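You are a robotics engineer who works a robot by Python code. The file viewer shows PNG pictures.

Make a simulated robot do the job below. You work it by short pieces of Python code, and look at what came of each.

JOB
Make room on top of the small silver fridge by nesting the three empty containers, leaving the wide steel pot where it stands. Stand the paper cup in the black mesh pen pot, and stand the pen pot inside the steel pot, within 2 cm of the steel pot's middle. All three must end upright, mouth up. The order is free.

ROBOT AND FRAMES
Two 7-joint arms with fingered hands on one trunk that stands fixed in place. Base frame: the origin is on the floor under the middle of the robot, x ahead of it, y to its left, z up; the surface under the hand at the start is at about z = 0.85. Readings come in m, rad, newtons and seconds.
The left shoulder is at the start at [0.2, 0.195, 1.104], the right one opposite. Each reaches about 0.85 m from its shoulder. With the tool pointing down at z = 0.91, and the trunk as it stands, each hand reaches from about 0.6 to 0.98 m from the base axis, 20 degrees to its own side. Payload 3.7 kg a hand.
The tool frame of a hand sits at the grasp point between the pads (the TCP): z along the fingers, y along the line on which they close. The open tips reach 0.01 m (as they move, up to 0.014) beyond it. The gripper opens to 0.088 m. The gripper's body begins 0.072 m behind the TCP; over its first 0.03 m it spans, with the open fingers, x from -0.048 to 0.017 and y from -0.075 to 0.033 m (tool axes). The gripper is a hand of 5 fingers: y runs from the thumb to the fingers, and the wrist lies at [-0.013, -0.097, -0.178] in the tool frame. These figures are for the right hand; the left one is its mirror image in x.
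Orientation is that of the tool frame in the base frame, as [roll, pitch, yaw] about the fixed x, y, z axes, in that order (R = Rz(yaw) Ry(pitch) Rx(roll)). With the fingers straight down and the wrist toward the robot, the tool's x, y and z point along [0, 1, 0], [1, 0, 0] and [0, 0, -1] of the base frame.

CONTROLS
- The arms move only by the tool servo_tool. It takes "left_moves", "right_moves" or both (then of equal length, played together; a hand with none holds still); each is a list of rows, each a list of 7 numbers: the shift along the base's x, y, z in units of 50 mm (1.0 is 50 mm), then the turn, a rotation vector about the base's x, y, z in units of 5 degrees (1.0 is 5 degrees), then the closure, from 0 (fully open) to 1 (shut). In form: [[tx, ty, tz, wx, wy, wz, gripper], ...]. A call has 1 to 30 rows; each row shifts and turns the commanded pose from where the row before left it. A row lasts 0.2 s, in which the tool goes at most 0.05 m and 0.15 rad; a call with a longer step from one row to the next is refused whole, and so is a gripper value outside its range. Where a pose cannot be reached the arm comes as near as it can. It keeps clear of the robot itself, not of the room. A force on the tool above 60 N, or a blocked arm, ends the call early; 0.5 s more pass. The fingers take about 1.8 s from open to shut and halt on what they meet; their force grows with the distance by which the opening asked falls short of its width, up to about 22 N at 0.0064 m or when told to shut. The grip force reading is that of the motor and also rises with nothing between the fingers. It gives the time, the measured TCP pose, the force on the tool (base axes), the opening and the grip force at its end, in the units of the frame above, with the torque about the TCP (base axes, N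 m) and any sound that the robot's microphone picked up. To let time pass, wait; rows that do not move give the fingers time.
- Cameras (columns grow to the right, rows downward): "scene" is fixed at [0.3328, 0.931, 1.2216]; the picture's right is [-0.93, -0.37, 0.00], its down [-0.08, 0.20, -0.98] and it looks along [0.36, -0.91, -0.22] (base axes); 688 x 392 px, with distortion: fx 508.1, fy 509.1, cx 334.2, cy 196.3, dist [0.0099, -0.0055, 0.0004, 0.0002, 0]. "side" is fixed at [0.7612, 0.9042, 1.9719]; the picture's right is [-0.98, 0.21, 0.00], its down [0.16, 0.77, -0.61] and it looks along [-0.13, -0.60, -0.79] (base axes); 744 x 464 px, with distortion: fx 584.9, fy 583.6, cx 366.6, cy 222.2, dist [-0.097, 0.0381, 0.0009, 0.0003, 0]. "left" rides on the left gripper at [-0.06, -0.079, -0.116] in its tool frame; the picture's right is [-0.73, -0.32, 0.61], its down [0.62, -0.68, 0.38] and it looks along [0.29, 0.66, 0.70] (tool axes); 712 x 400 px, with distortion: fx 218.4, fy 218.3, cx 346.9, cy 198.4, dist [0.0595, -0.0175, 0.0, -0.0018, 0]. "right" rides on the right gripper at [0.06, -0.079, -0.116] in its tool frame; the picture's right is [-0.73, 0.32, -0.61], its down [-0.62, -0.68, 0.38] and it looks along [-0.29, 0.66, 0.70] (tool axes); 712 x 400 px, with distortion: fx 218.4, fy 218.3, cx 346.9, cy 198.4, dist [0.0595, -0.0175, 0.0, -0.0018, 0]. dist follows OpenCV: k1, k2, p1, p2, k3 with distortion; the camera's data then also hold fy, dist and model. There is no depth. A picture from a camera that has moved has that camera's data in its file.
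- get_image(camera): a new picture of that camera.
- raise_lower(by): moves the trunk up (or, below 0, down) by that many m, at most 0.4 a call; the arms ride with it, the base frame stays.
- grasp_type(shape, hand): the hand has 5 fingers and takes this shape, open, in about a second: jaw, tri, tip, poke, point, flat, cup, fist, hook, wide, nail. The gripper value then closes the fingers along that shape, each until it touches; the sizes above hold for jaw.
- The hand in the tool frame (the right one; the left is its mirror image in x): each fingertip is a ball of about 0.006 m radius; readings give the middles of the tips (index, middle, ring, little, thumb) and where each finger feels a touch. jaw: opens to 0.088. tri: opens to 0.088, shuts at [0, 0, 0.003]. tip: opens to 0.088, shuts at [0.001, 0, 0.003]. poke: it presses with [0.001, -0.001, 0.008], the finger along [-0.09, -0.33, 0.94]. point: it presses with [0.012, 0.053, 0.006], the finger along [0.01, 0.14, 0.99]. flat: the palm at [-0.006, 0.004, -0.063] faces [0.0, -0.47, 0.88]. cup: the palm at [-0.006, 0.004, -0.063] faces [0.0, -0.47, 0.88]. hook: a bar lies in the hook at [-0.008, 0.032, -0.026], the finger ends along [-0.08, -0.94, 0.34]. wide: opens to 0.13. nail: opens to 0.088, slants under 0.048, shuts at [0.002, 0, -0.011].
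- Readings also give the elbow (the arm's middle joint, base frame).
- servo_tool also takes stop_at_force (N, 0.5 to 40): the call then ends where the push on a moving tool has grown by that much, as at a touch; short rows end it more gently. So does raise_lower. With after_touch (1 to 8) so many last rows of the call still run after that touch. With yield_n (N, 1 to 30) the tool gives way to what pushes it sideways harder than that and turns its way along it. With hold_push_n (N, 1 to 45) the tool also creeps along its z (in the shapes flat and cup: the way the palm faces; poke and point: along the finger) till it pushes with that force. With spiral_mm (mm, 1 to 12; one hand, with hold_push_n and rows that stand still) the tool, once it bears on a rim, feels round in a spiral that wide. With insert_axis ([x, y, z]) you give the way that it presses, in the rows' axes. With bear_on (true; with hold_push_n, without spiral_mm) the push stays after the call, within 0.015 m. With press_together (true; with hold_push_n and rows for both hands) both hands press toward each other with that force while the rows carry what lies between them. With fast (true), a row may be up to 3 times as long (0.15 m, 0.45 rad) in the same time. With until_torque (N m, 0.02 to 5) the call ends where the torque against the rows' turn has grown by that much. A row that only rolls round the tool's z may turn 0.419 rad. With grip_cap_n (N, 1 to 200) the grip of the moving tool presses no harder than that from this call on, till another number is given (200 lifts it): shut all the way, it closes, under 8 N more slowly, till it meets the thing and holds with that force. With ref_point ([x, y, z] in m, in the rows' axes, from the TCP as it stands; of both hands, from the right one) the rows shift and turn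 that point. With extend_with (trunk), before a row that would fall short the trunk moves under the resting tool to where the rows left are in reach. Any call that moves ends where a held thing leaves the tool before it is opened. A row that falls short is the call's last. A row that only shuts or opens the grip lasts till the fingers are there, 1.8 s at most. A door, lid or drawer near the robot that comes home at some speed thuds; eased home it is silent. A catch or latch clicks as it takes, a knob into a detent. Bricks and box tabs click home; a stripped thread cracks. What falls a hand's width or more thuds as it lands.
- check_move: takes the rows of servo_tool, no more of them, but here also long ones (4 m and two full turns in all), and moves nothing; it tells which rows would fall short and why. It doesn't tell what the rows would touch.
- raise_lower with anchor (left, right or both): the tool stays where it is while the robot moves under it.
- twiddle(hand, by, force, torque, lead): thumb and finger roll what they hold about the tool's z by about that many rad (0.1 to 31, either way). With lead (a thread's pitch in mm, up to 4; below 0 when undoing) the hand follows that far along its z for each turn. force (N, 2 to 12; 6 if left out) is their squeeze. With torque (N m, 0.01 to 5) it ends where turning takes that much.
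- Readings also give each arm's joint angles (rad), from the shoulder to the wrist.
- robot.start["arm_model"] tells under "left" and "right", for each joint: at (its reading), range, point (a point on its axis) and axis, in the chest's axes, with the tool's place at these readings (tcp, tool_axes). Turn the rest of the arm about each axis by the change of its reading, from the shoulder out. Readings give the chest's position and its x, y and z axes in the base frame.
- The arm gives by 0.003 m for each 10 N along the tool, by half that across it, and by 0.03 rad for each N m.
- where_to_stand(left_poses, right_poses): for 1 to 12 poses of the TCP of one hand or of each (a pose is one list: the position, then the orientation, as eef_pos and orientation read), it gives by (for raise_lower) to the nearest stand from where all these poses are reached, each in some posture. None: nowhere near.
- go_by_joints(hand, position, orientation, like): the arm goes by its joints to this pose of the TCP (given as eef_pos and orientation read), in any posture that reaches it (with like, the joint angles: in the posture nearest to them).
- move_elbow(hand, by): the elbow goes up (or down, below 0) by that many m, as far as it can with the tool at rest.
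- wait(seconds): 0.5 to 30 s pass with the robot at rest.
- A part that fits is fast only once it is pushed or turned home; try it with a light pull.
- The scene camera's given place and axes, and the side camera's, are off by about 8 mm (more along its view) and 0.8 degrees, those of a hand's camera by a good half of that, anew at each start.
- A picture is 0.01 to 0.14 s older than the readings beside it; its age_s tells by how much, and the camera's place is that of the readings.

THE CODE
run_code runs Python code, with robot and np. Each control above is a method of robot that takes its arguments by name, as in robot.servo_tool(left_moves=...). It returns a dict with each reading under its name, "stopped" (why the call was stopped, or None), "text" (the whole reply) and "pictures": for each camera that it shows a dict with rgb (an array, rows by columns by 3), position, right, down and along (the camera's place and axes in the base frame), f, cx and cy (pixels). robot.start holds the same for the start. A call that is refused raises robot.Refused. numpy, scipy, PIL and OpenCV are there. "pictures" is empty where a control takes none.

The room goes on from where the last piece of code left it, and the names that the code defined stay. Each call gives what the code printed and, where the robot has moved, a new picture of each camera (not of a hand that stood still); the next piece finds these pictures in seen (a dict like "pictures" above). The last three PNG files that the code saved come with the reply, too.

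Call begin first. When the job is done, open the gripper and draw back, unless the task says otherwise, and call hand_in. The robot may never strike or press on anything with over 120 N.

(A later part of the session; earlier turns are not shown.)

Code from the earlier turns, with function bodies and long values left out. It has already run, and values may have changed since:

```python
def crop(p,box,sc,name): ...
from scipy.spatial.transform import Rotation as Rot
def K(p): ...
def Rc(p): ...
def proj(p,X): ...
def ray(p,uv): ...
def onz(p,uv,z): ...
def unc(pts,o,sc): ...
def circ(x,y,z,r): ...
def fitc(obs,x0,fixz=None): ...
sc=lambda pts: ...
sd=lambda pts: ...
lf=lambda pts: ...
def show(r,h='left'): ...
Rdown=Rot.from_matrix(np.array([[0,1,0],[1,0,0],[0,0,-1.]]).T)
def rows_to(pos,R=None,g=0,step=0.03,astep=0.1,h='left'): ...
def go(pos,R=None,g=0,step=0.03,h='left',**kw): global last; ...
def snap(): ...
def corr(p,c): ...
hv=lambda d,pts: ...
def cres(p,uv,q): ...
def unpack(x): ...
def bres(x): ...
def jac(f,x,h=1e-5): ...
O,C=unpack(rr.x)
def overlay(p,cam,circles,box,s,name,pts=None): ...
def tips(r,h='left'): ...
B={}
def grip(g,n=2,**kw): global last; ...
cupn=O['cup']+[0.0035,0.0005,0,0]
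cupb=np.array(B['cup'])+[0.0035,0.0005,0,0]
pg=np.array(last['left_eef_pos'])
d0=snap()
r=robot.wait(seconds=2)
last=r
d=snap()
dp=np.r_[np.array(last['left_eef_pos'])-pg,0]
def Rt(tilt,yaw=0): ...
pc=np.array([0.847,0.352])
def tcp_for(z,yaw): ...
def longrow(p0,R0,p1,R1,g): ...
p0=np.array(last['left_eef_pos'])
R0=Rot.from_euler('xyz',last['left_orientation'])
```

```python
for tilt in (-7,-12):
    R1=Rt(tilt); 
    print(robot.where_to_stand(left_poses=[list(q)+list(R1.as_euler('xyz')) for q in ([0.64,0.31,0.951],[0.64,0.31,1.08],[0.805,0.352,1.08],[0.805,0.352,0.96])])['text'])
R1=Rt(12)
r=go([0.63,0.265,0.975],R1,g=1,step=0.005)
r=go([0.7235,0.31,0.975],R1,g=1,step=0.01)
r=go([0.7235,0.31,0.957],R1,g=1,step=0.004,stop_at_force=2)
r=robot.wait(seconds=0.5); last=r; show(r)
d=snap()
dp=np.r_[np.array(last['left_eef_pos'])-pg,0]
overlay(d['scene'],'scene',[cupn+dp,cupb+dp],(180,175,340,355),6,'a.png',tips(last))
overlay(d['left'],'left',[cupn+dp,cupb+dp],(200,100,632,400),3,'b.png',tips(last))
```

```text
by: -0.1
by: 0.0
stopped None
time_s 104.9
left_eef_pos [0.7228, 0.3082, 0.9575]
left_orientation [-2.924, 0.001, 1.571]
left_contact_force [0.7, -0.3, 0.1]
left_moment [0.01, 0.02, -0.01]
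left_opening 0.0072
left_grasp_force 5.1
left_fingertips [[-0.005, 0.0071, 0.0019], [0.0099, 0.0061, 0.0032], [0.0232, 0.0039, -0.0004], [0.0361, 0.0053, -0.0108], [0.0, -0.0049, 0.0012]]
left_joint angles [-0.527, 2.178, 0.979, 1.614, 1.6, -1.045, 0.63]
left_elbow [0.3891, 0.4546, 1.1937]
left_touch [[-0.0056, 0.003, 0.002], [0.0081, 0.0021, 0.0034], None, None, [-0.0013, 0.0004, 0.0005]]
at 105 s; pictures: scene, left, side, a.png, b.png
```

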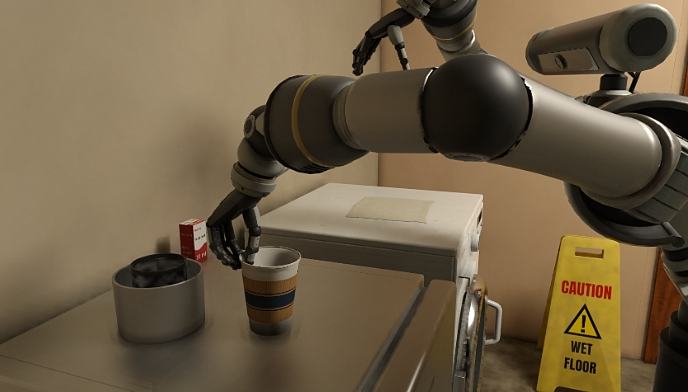

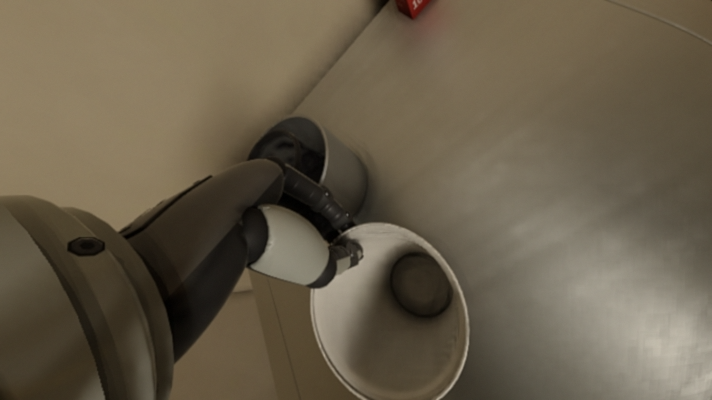

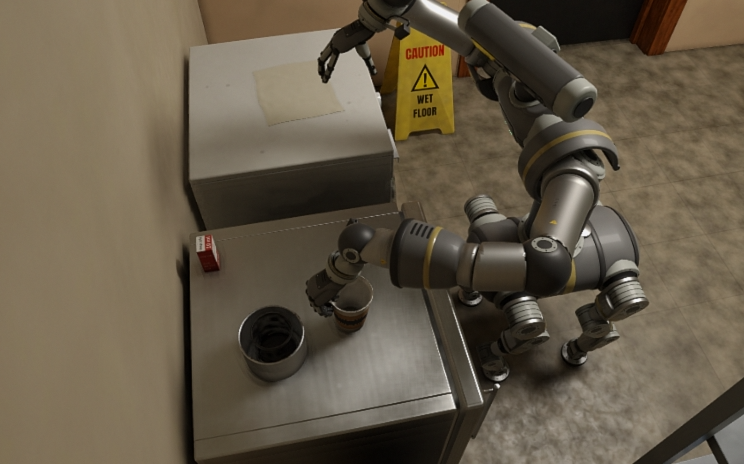

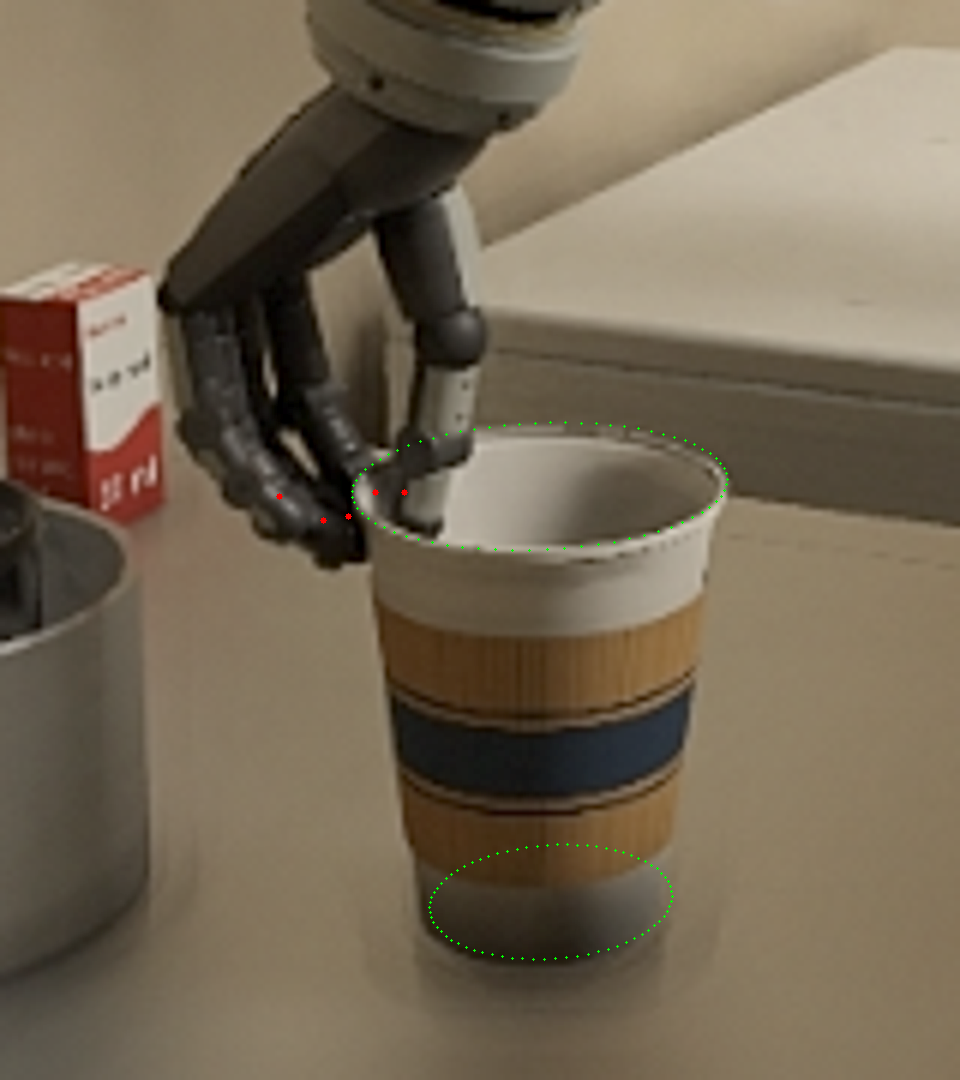

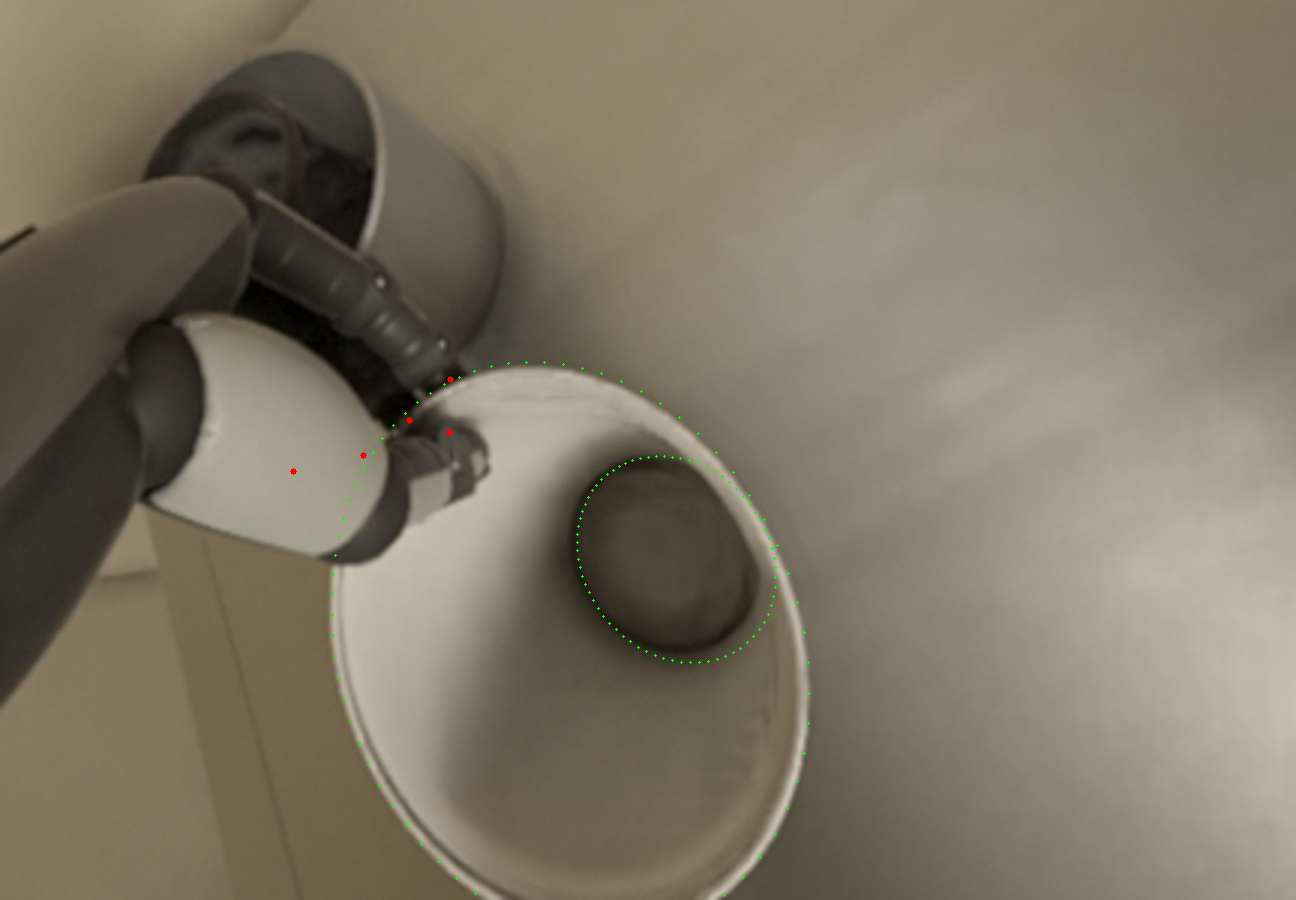

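```python
r=go([0.7228,0.3085,0.9505],R1,g=1,step=0.001,stop_at_force=1.8); print(r['stopped'],r['left_eef_pos'],r['left_contact_force'])
r=robot.servo_tool(left_moves=[[0,0,0,0,0,0,g] for g in (0.92,0.85,0.78,0.72,0.72)]); last=r; print(r['left_opening'],r.get('left_touch'))
p=np.array(last['left_eef_pos'])
r=go([p[0]+0.003,p[1],1.0],R1,g=0.72,step=0.008)
r=go([0.645,0.309,1.01],Rt(-7),g=0.72,step=0.015)
r=robot.grasp_type(shape='tri',hand='left'); last=r
r=grip(0.68,n=2); show(r)
p0=np.array(last['left_eef_pos']); R0=Rot.from_euler('xyz',last['left_orientation'])
W=[([0.64,0.309,0.951],Rt(-7)),([0.64,0.309,1.075],Rt(-12)),([0.805,0.352,1.075],Rt(-12)),([0.805,0.352,0.96],Rt(-12))]
rows=[]
for q,R in W: rows.append(longrow(p0,R0,q,R,1)); p0=np.array(q); R0=R
print(robot.check_move(left_moves=rows)['text'])
d=snap()
cup2=np.array([0.680,0.3085,O['cup'][2],O['cup'][3]]); cup2b=np.array([0.680,0.3085,B['cup'][2],B['cup'][3]])
overlay(d['scene'],'scene',[cup2,cup2b],(180,175,340,355),6,'a.png',tips(last))
overlay(d['left'],'left',[cup2,cup2b],(200,100,632,400),3,'b.png',tips(last))
overlay(d['side'],'side',[cup2,cup2b],(220,230,440,400),5,'c.png',tips(last))
```

```text
None [0.7225, 0.308, 0.9508] [0.2, 0.4, 0.5]
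0.0251 None
stopped None
time_s 115.1
left_eef_pos [0.6439, 0.309, 1.0099]
left_orientation [3.021, 0.005, 1.565]
left_contact_force [0.8, -0.3, -0.4]
left_moment [-0.03, -0.02, 0.01]
left_opening 0.0287
left_grasp_force 0.1
left_fingertips [[-0.0074, 0.0205, 0.0036], [0.0069, 0.0203, 0.0034], [0.0212, -0.0065, -0.0463], [0.0296, -0.0067, -0.0519], [0.0005, -0.0198, 0.0022]]
left_joint angles [-0.272, 1.803, 0.958, 2.15, 1.206, -1.061, 0.904]
left_elbow [0.2848, 0.5113, 1.1594]
every row is in reach
left fingertips at the last pose, as now bent (base frame): [[0.826, 0.345, 0.96], [0.825, 0.359, 0.961], [0.79, 0.373, 1.004], [0.787, 0.382, 1.009], [0.786, 0.352, 0.954]]
at 115 s; pictures: scene, left, side, a.png, b.png, c.png
```

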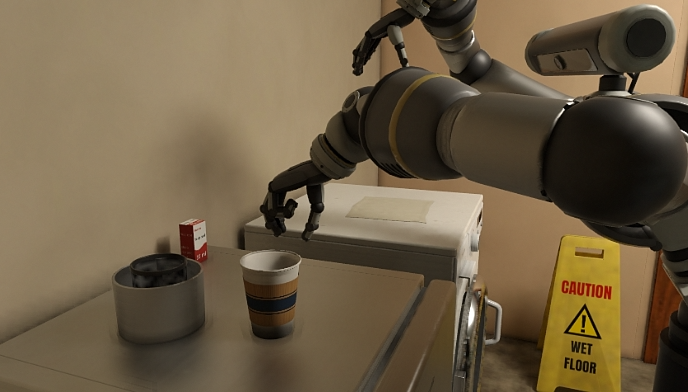

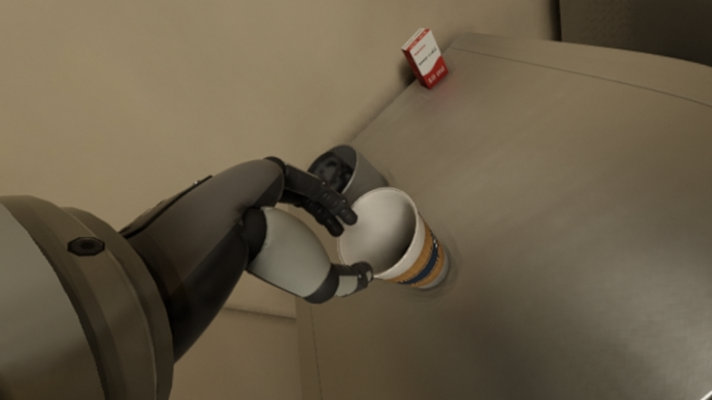

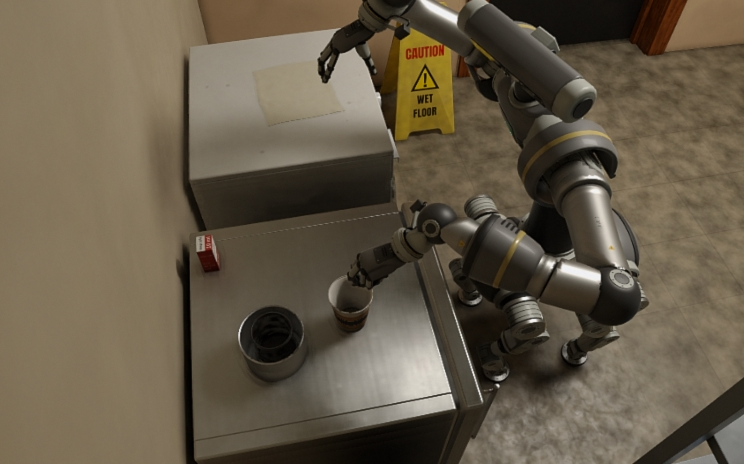

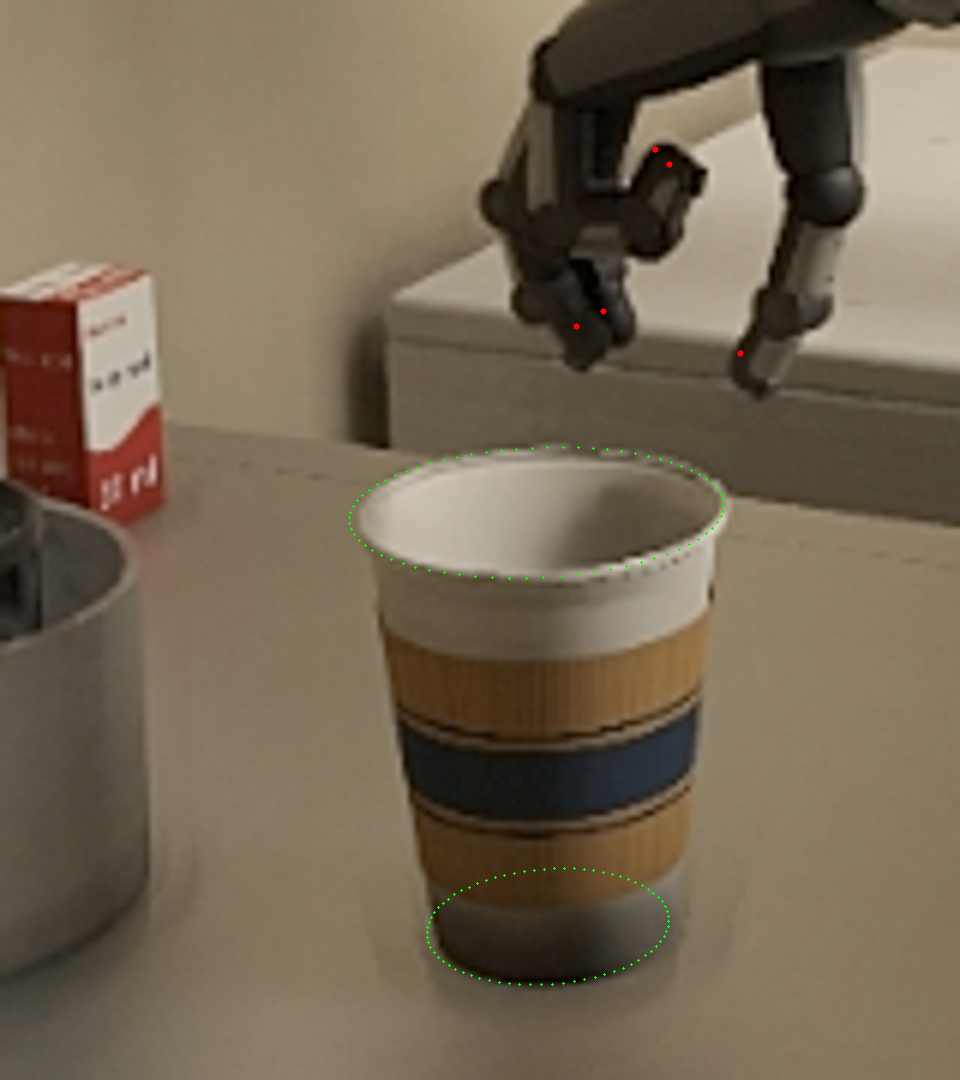

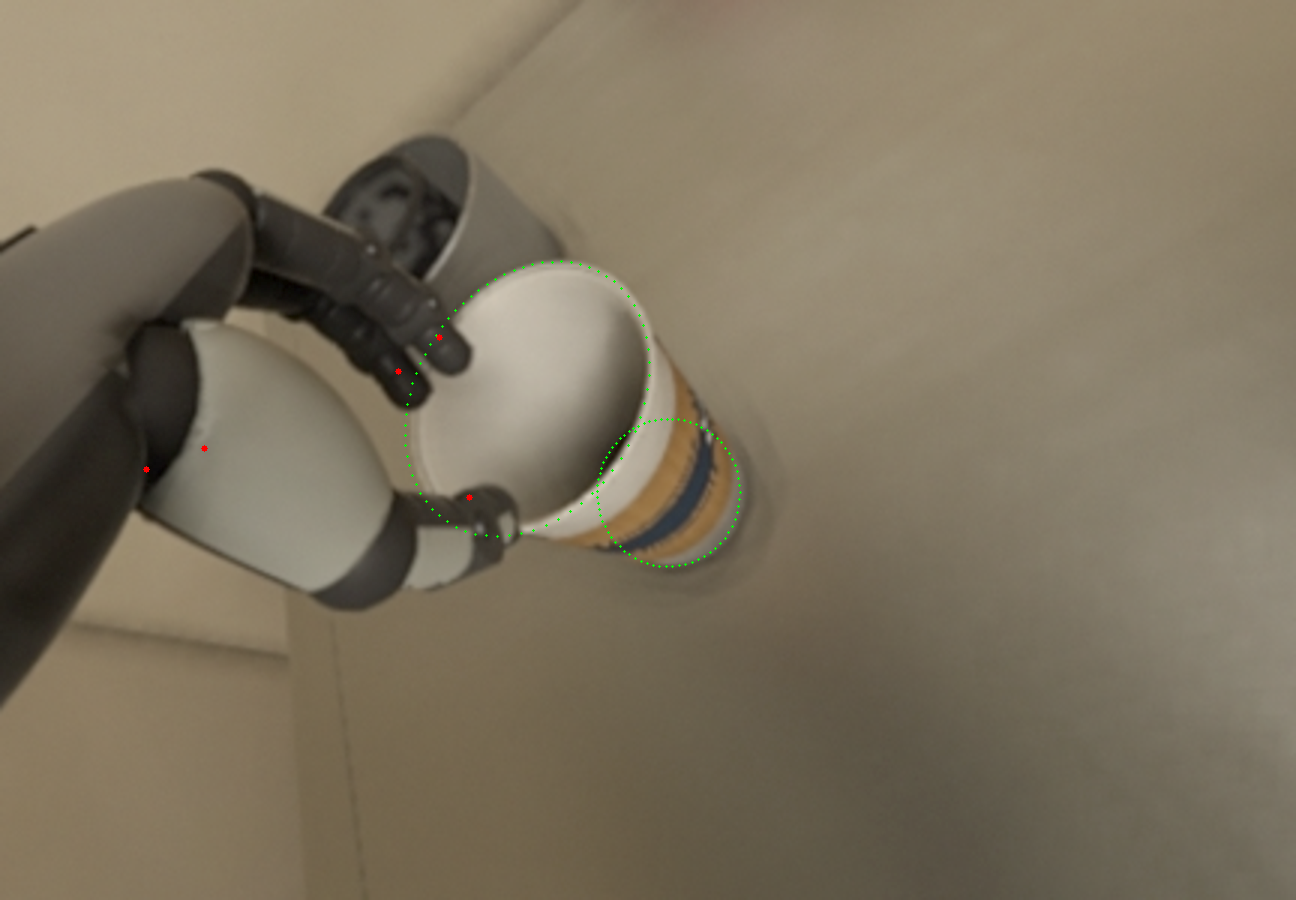

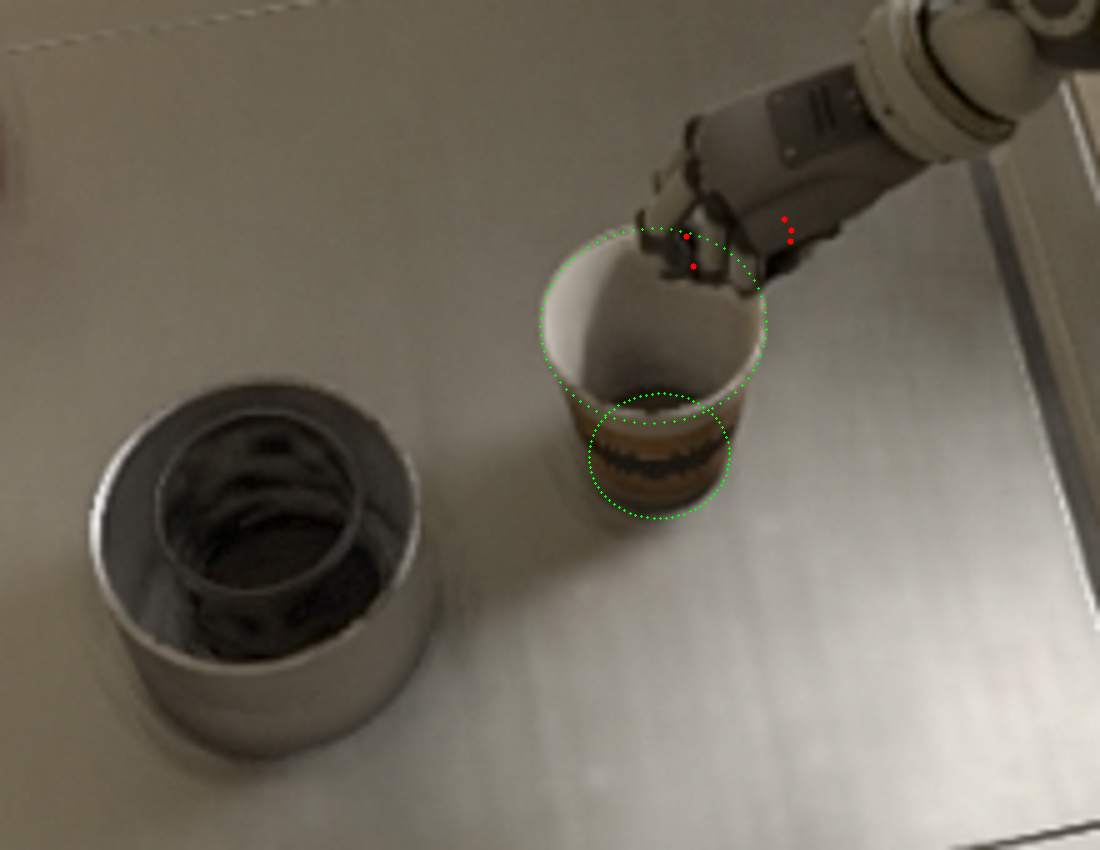

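```python
cup2[:2]=cup2b[:2]=[0.679,0.308]
r=go([0.637,0.308,0.98],Rt(-7),g=0.68,step=0.01)
r=go([0.639,0.308,0.951],Rt(-7),g=0.68,step=0.004,stop_at_force=2); r=robot.wait(seconds=0.5); last=r; show(r)
d=snap()
overlay(d['scene'],'scene',[cup2,cup2b],(200,175,360,355),6,'a.png',tips(last))
overlay(d['left'],'left',[cup2,cup2b],(200,100,632,400),3,'b.png',tips(last))
```

```text
stopped None
time_s 118.8
left_eef_pos [0.6412, 0.3076, 0.9507]
left_orientation [3.014, 0.001, 1.572]
left_contact_force [-0.6, 0.7, -0.4]
left_moment [-0.01, -0.02, 0.02]
left_opening 0.0287
left_grasp_force 0.1
left_fingertips [[-0.0074, 0.0205, 0.0036], [0.0069, 0.0203, 0.0034], [0.0212, -0.0065, -0.0463], [0.0296, -0.0067, -0.0519], [0.0005, -0.0198, 0.0022]]
left_joint angles [-0.367, 1.784, 0.871, 2.194, 1.009, -0.965, 1.028]
left_elbow [0.2857, 0.5151, 1.1478]
at 119 s; pictures: scene, left, side, a.png, b.png
```

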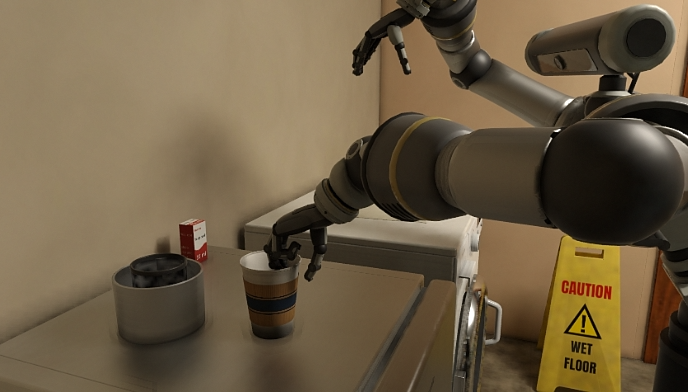

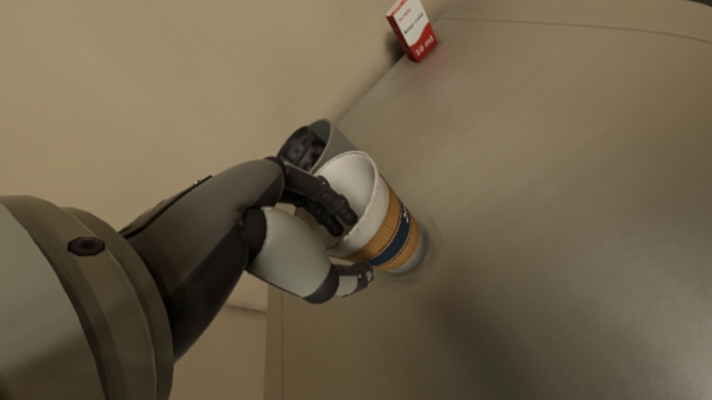

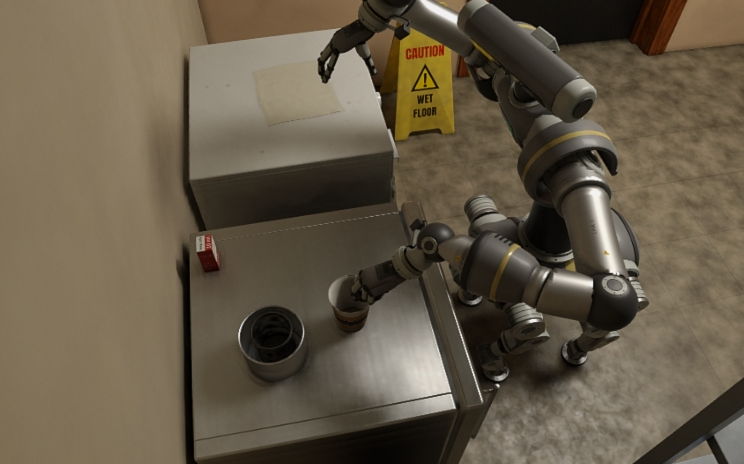

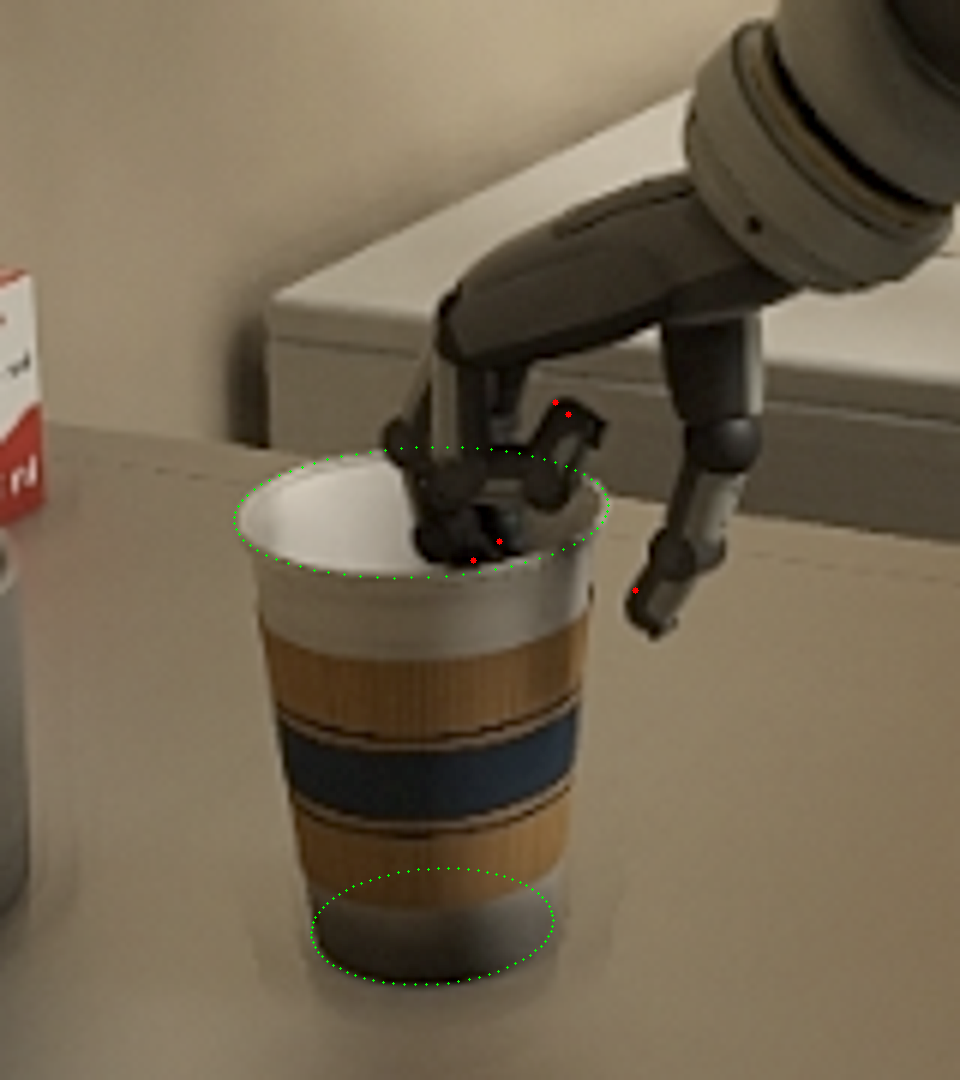

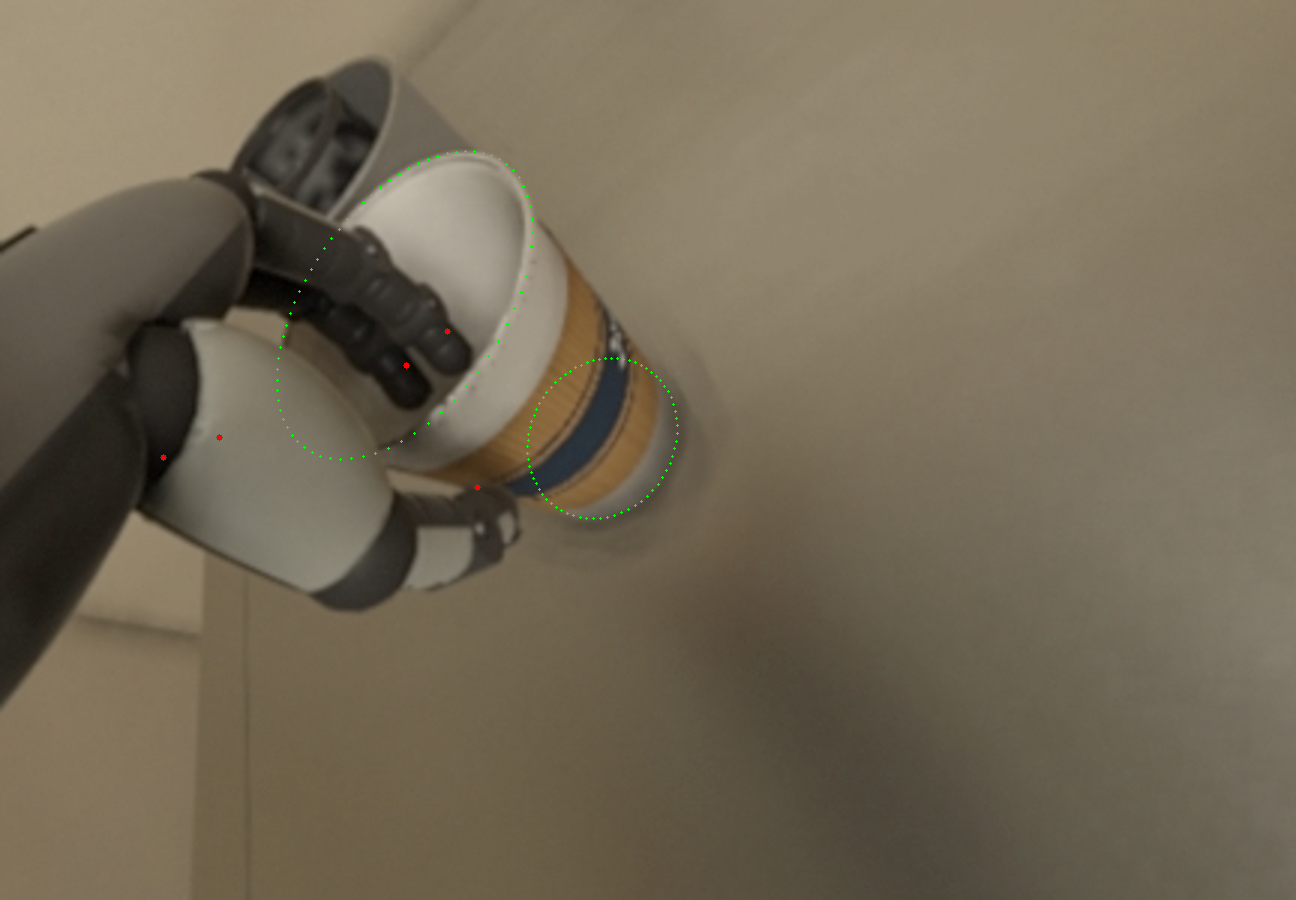

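```python
r=robot.servo_tool(left_moves=[[-0.04,0,0,0,0,0,0.68]]+[[0,0,0,0,0,0,g] for g in (0.76,0.84,0.9,0.95,1,1,1)],grip_cap_n=5); last=r; show(r)
d0=snap()
overlay(d0['scene'],'scene',[cup2,cup2b],(200,175,360,355),6,'c.png',tips(last))
pg=np.array(last['left_eef_pos'])
t=r.get('left_touch')
if t and t[4] is not None and (t[0] is not None or t[1] is not None):
    r=go(pg+[0,0,0.015],None,g=1,step=0.004); print(r['stopped'],r['left_opening'],r.get('left_touch'))
    r=robot.wait(seconds=1.5); last=r; show(r); print(r.get('left_mean force'))
d=snap()
dp=np.r_[np.array(last['left_eef_pos'])-pg,0]
overlay(d['scene'],'scene',[cup2+dp,cup2b+dp],(200,175,360,355),6,'a.png',tips(last))
overlay(d['left'],'left',[cup2+dp,cup2b+dp],(200,100,632,400),3,'b.png',tips(last))
```

```text
stopped None
time_s 123.2
left_eef_pos [0.6385, 0.3087, 0.9513]
left_orientation [3.014, 0.001, 1.573]
left_contact_force [0.2, -0.2, 0.9]
left_moment [-0.03, 0.02, -0.01]
left_opening 0.0049
left_grasp_force 4.9
left_fingertips [[-0.0073, 0.0074, 0.0027], [0.007, 0.0076, 0.0027], [0.0216, -0.0053, -0.0517], [0.0305, -0.0063, -0.0573], [0.0, -0.0052, 0.001]]
left_joint angles [-0.363, 1.777, 0.869, 2.203, 1.007, -0.969, 1.026]
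left_elbow [0.2846, 0.5148, 1.1431]
left_touch [[-0.0069, 0.0031, 0.0026], [0.0089, 0.0031, 0.003], None, None, [0.0, 0.0004, 0.0011]]
None 0.0049 [[-0.0071, 0.0037, 0.0022], [0.0075, 0.0021, 0.0021], None, None, [0.0007, 0.0002, 0.0028]]
stopped None
time_s 125.8
left_eef_pos [0.6394, 0.3087, 0.965]
left_orientation [3.014, 0.001, 1.573]
left_contact_force [0.0, -0.1, -0.1]
left_moment [-0.01, 0.01, 0.01]
left_opening 0.0049
left_grasp_force 5.0
left_fingertips [[-0.0073, 0.0074, 0.0027], [0.007, 0.0076, 0.0027], [0.0198, -0.0066, -0.0522], [0.0305, -0.0063, -0.0573], [0.0, -0.0052, 0.001]]
left_joint angles [-0.33, 1.777, 0.883, 2.199, 1.054, -0.995, 1.0]
left_elbow [0.2813, 0.519, 1.1495]
left_touch [[-0.0071, 0.003, 0.0019], [0.0078, 0.0026, 0.0022], None, None, [0.0004, 0.0003, 0.0024]]
[0.1, -0.04, -0.2]
at 126 s; pictures: scene, left, side, c.png, a.png, b.png
```

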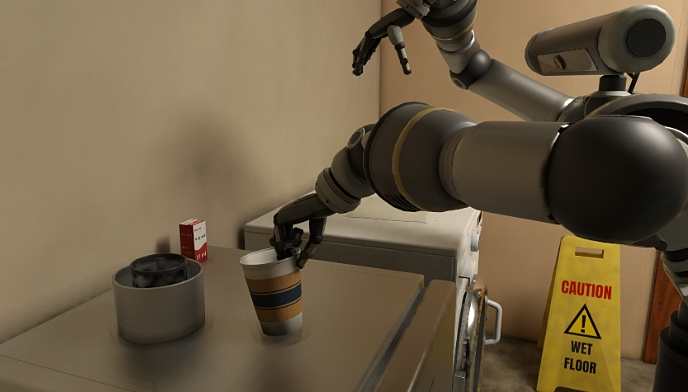

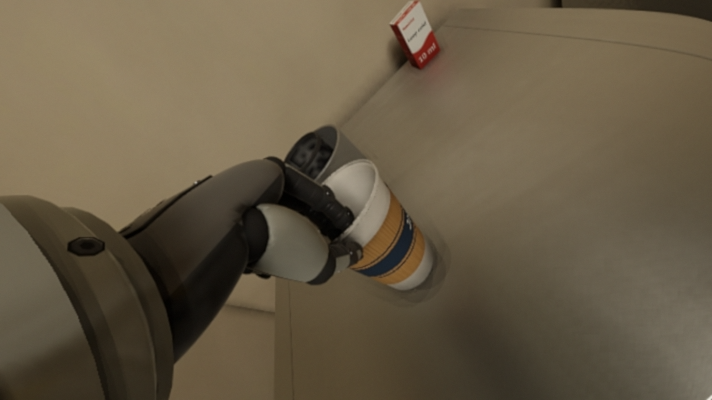

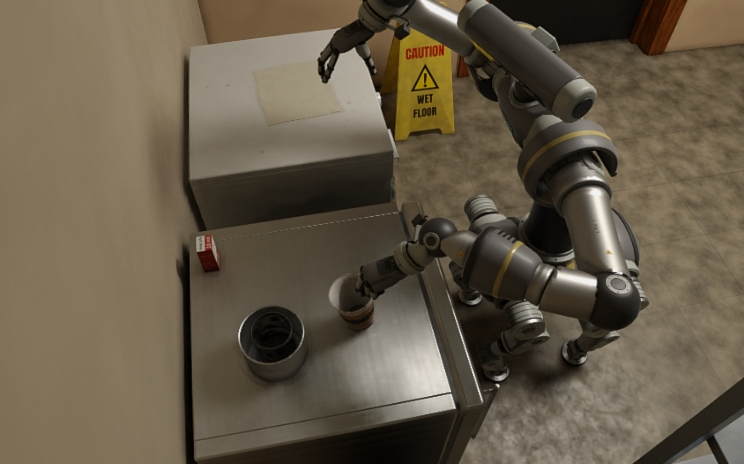

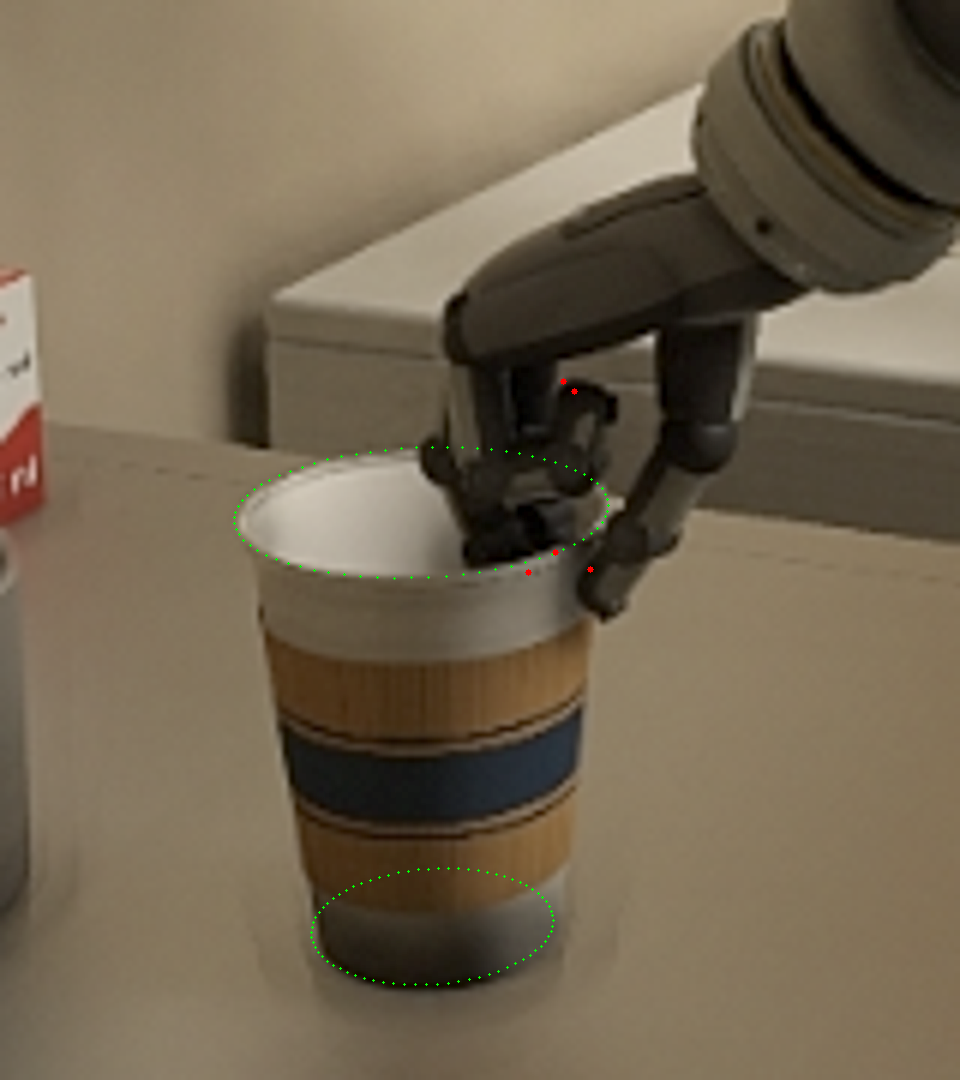

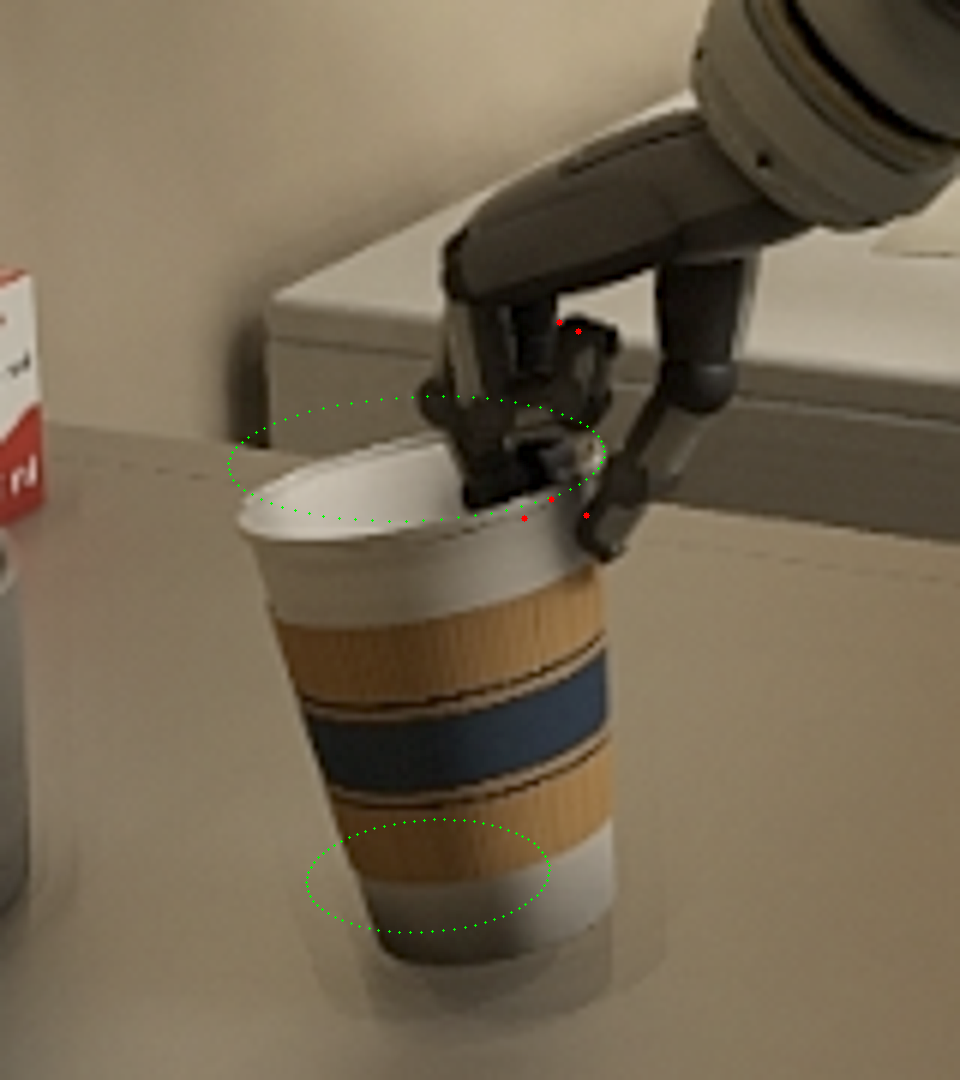

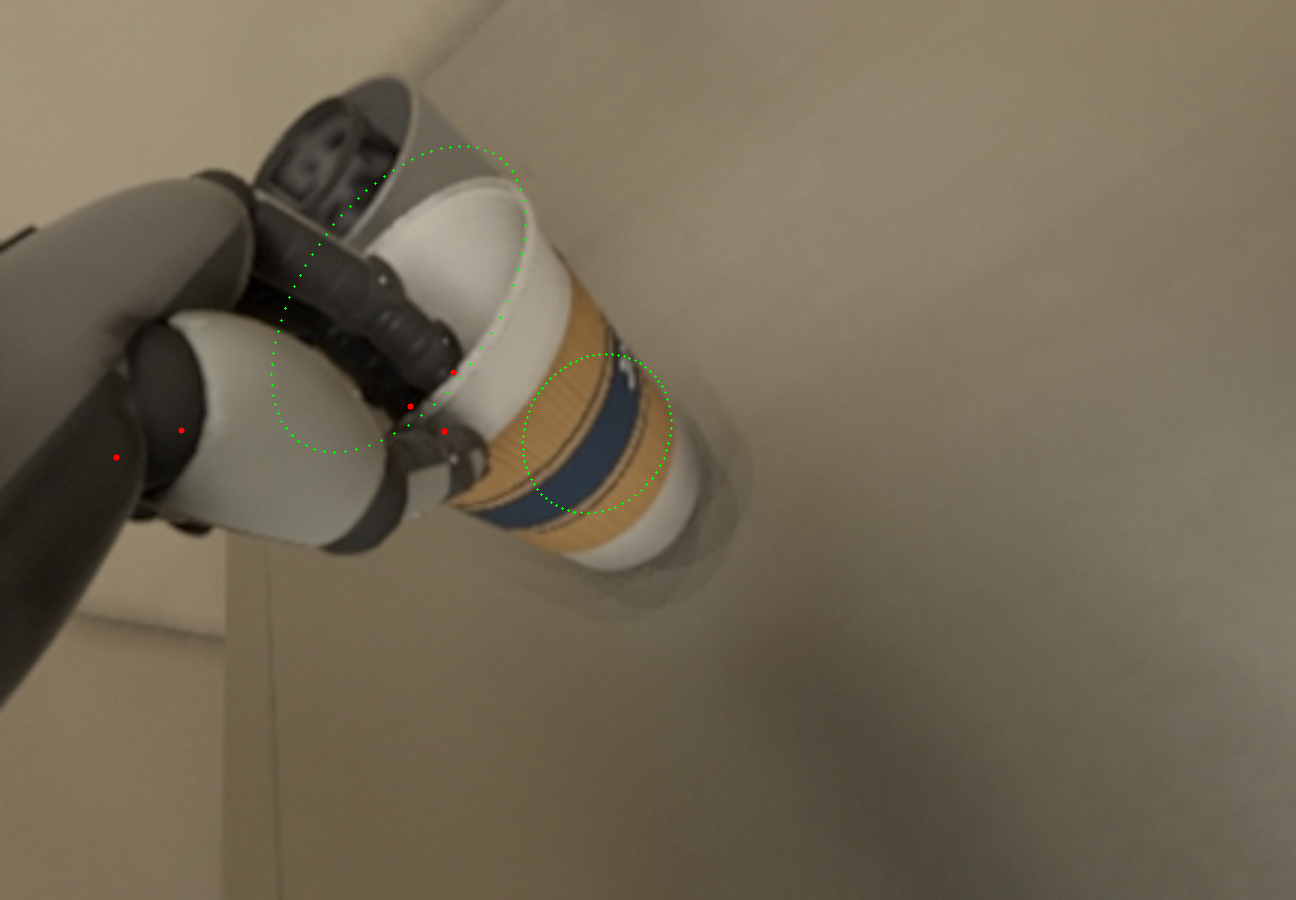

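```python
R1=Rt(-17.5)
r=go([0.645,0.31,1.0],R1,g=1,step=0.005)
r=go([0.66,0.32,1.085],R1,g=1,step=0.01)
r=go([0.806,0.352,1.085],R1,g=1,step=0.01)
r=robot.wait(seconds=1); last=r; show(r)
d=snap()
dp=np.r_[np.array(last['left_eef_pos'])-pg,0]
penn=[0.847,0.352,0.945,0.0413]
overlay(d['scene'],'scene',[cup2+dp,cup2b+dp,penn],(90,130,250,310),6,'a.png')
overlay(d['left'],'left',[cup2+dp,cup2b+dp,penn],(280,120,520,320),5,'b.png')
overlay(d['side'],'side',[cup2+dp,cup2b+dp,penn],(210,240,350,390),7,'c.png')
```

```text
stopped None
time_s 134.7
left_eef_pos [0.8051, 0.3509, 1.0855]
left_orientation [2.837, 0.0, 1.572]
left_contact_force [-0.4, 0.5, -0.3]
left_moment [0.01, 0.02, 0.01]
left_opening 0.0046
left_grasp_force 5.5
left_fingertips [[-0.0073, 0.0074, 0.0027], [0.007, 0.0076, 0.0027], [0.0216, -0.0048, -0.0544], [0.0307, -0.0051, -0.058], [0.0, -0.0052, 0.001]]
left_joint angles [-0.391, 2.124, 1.023, 1.527, 1.384, -0.763, 0.637]
left_elbow [0.3686, 0.4632, 1.2066]
left_touch [[-0.0085, 0.0017, 0.0021], [0.0071, 0.0034, 0.0018], None, None, [-0.0009, -0.0007, 0.0034]]
at 135 s; pictures: scene, left, side, a.png, b.png, c.png
```

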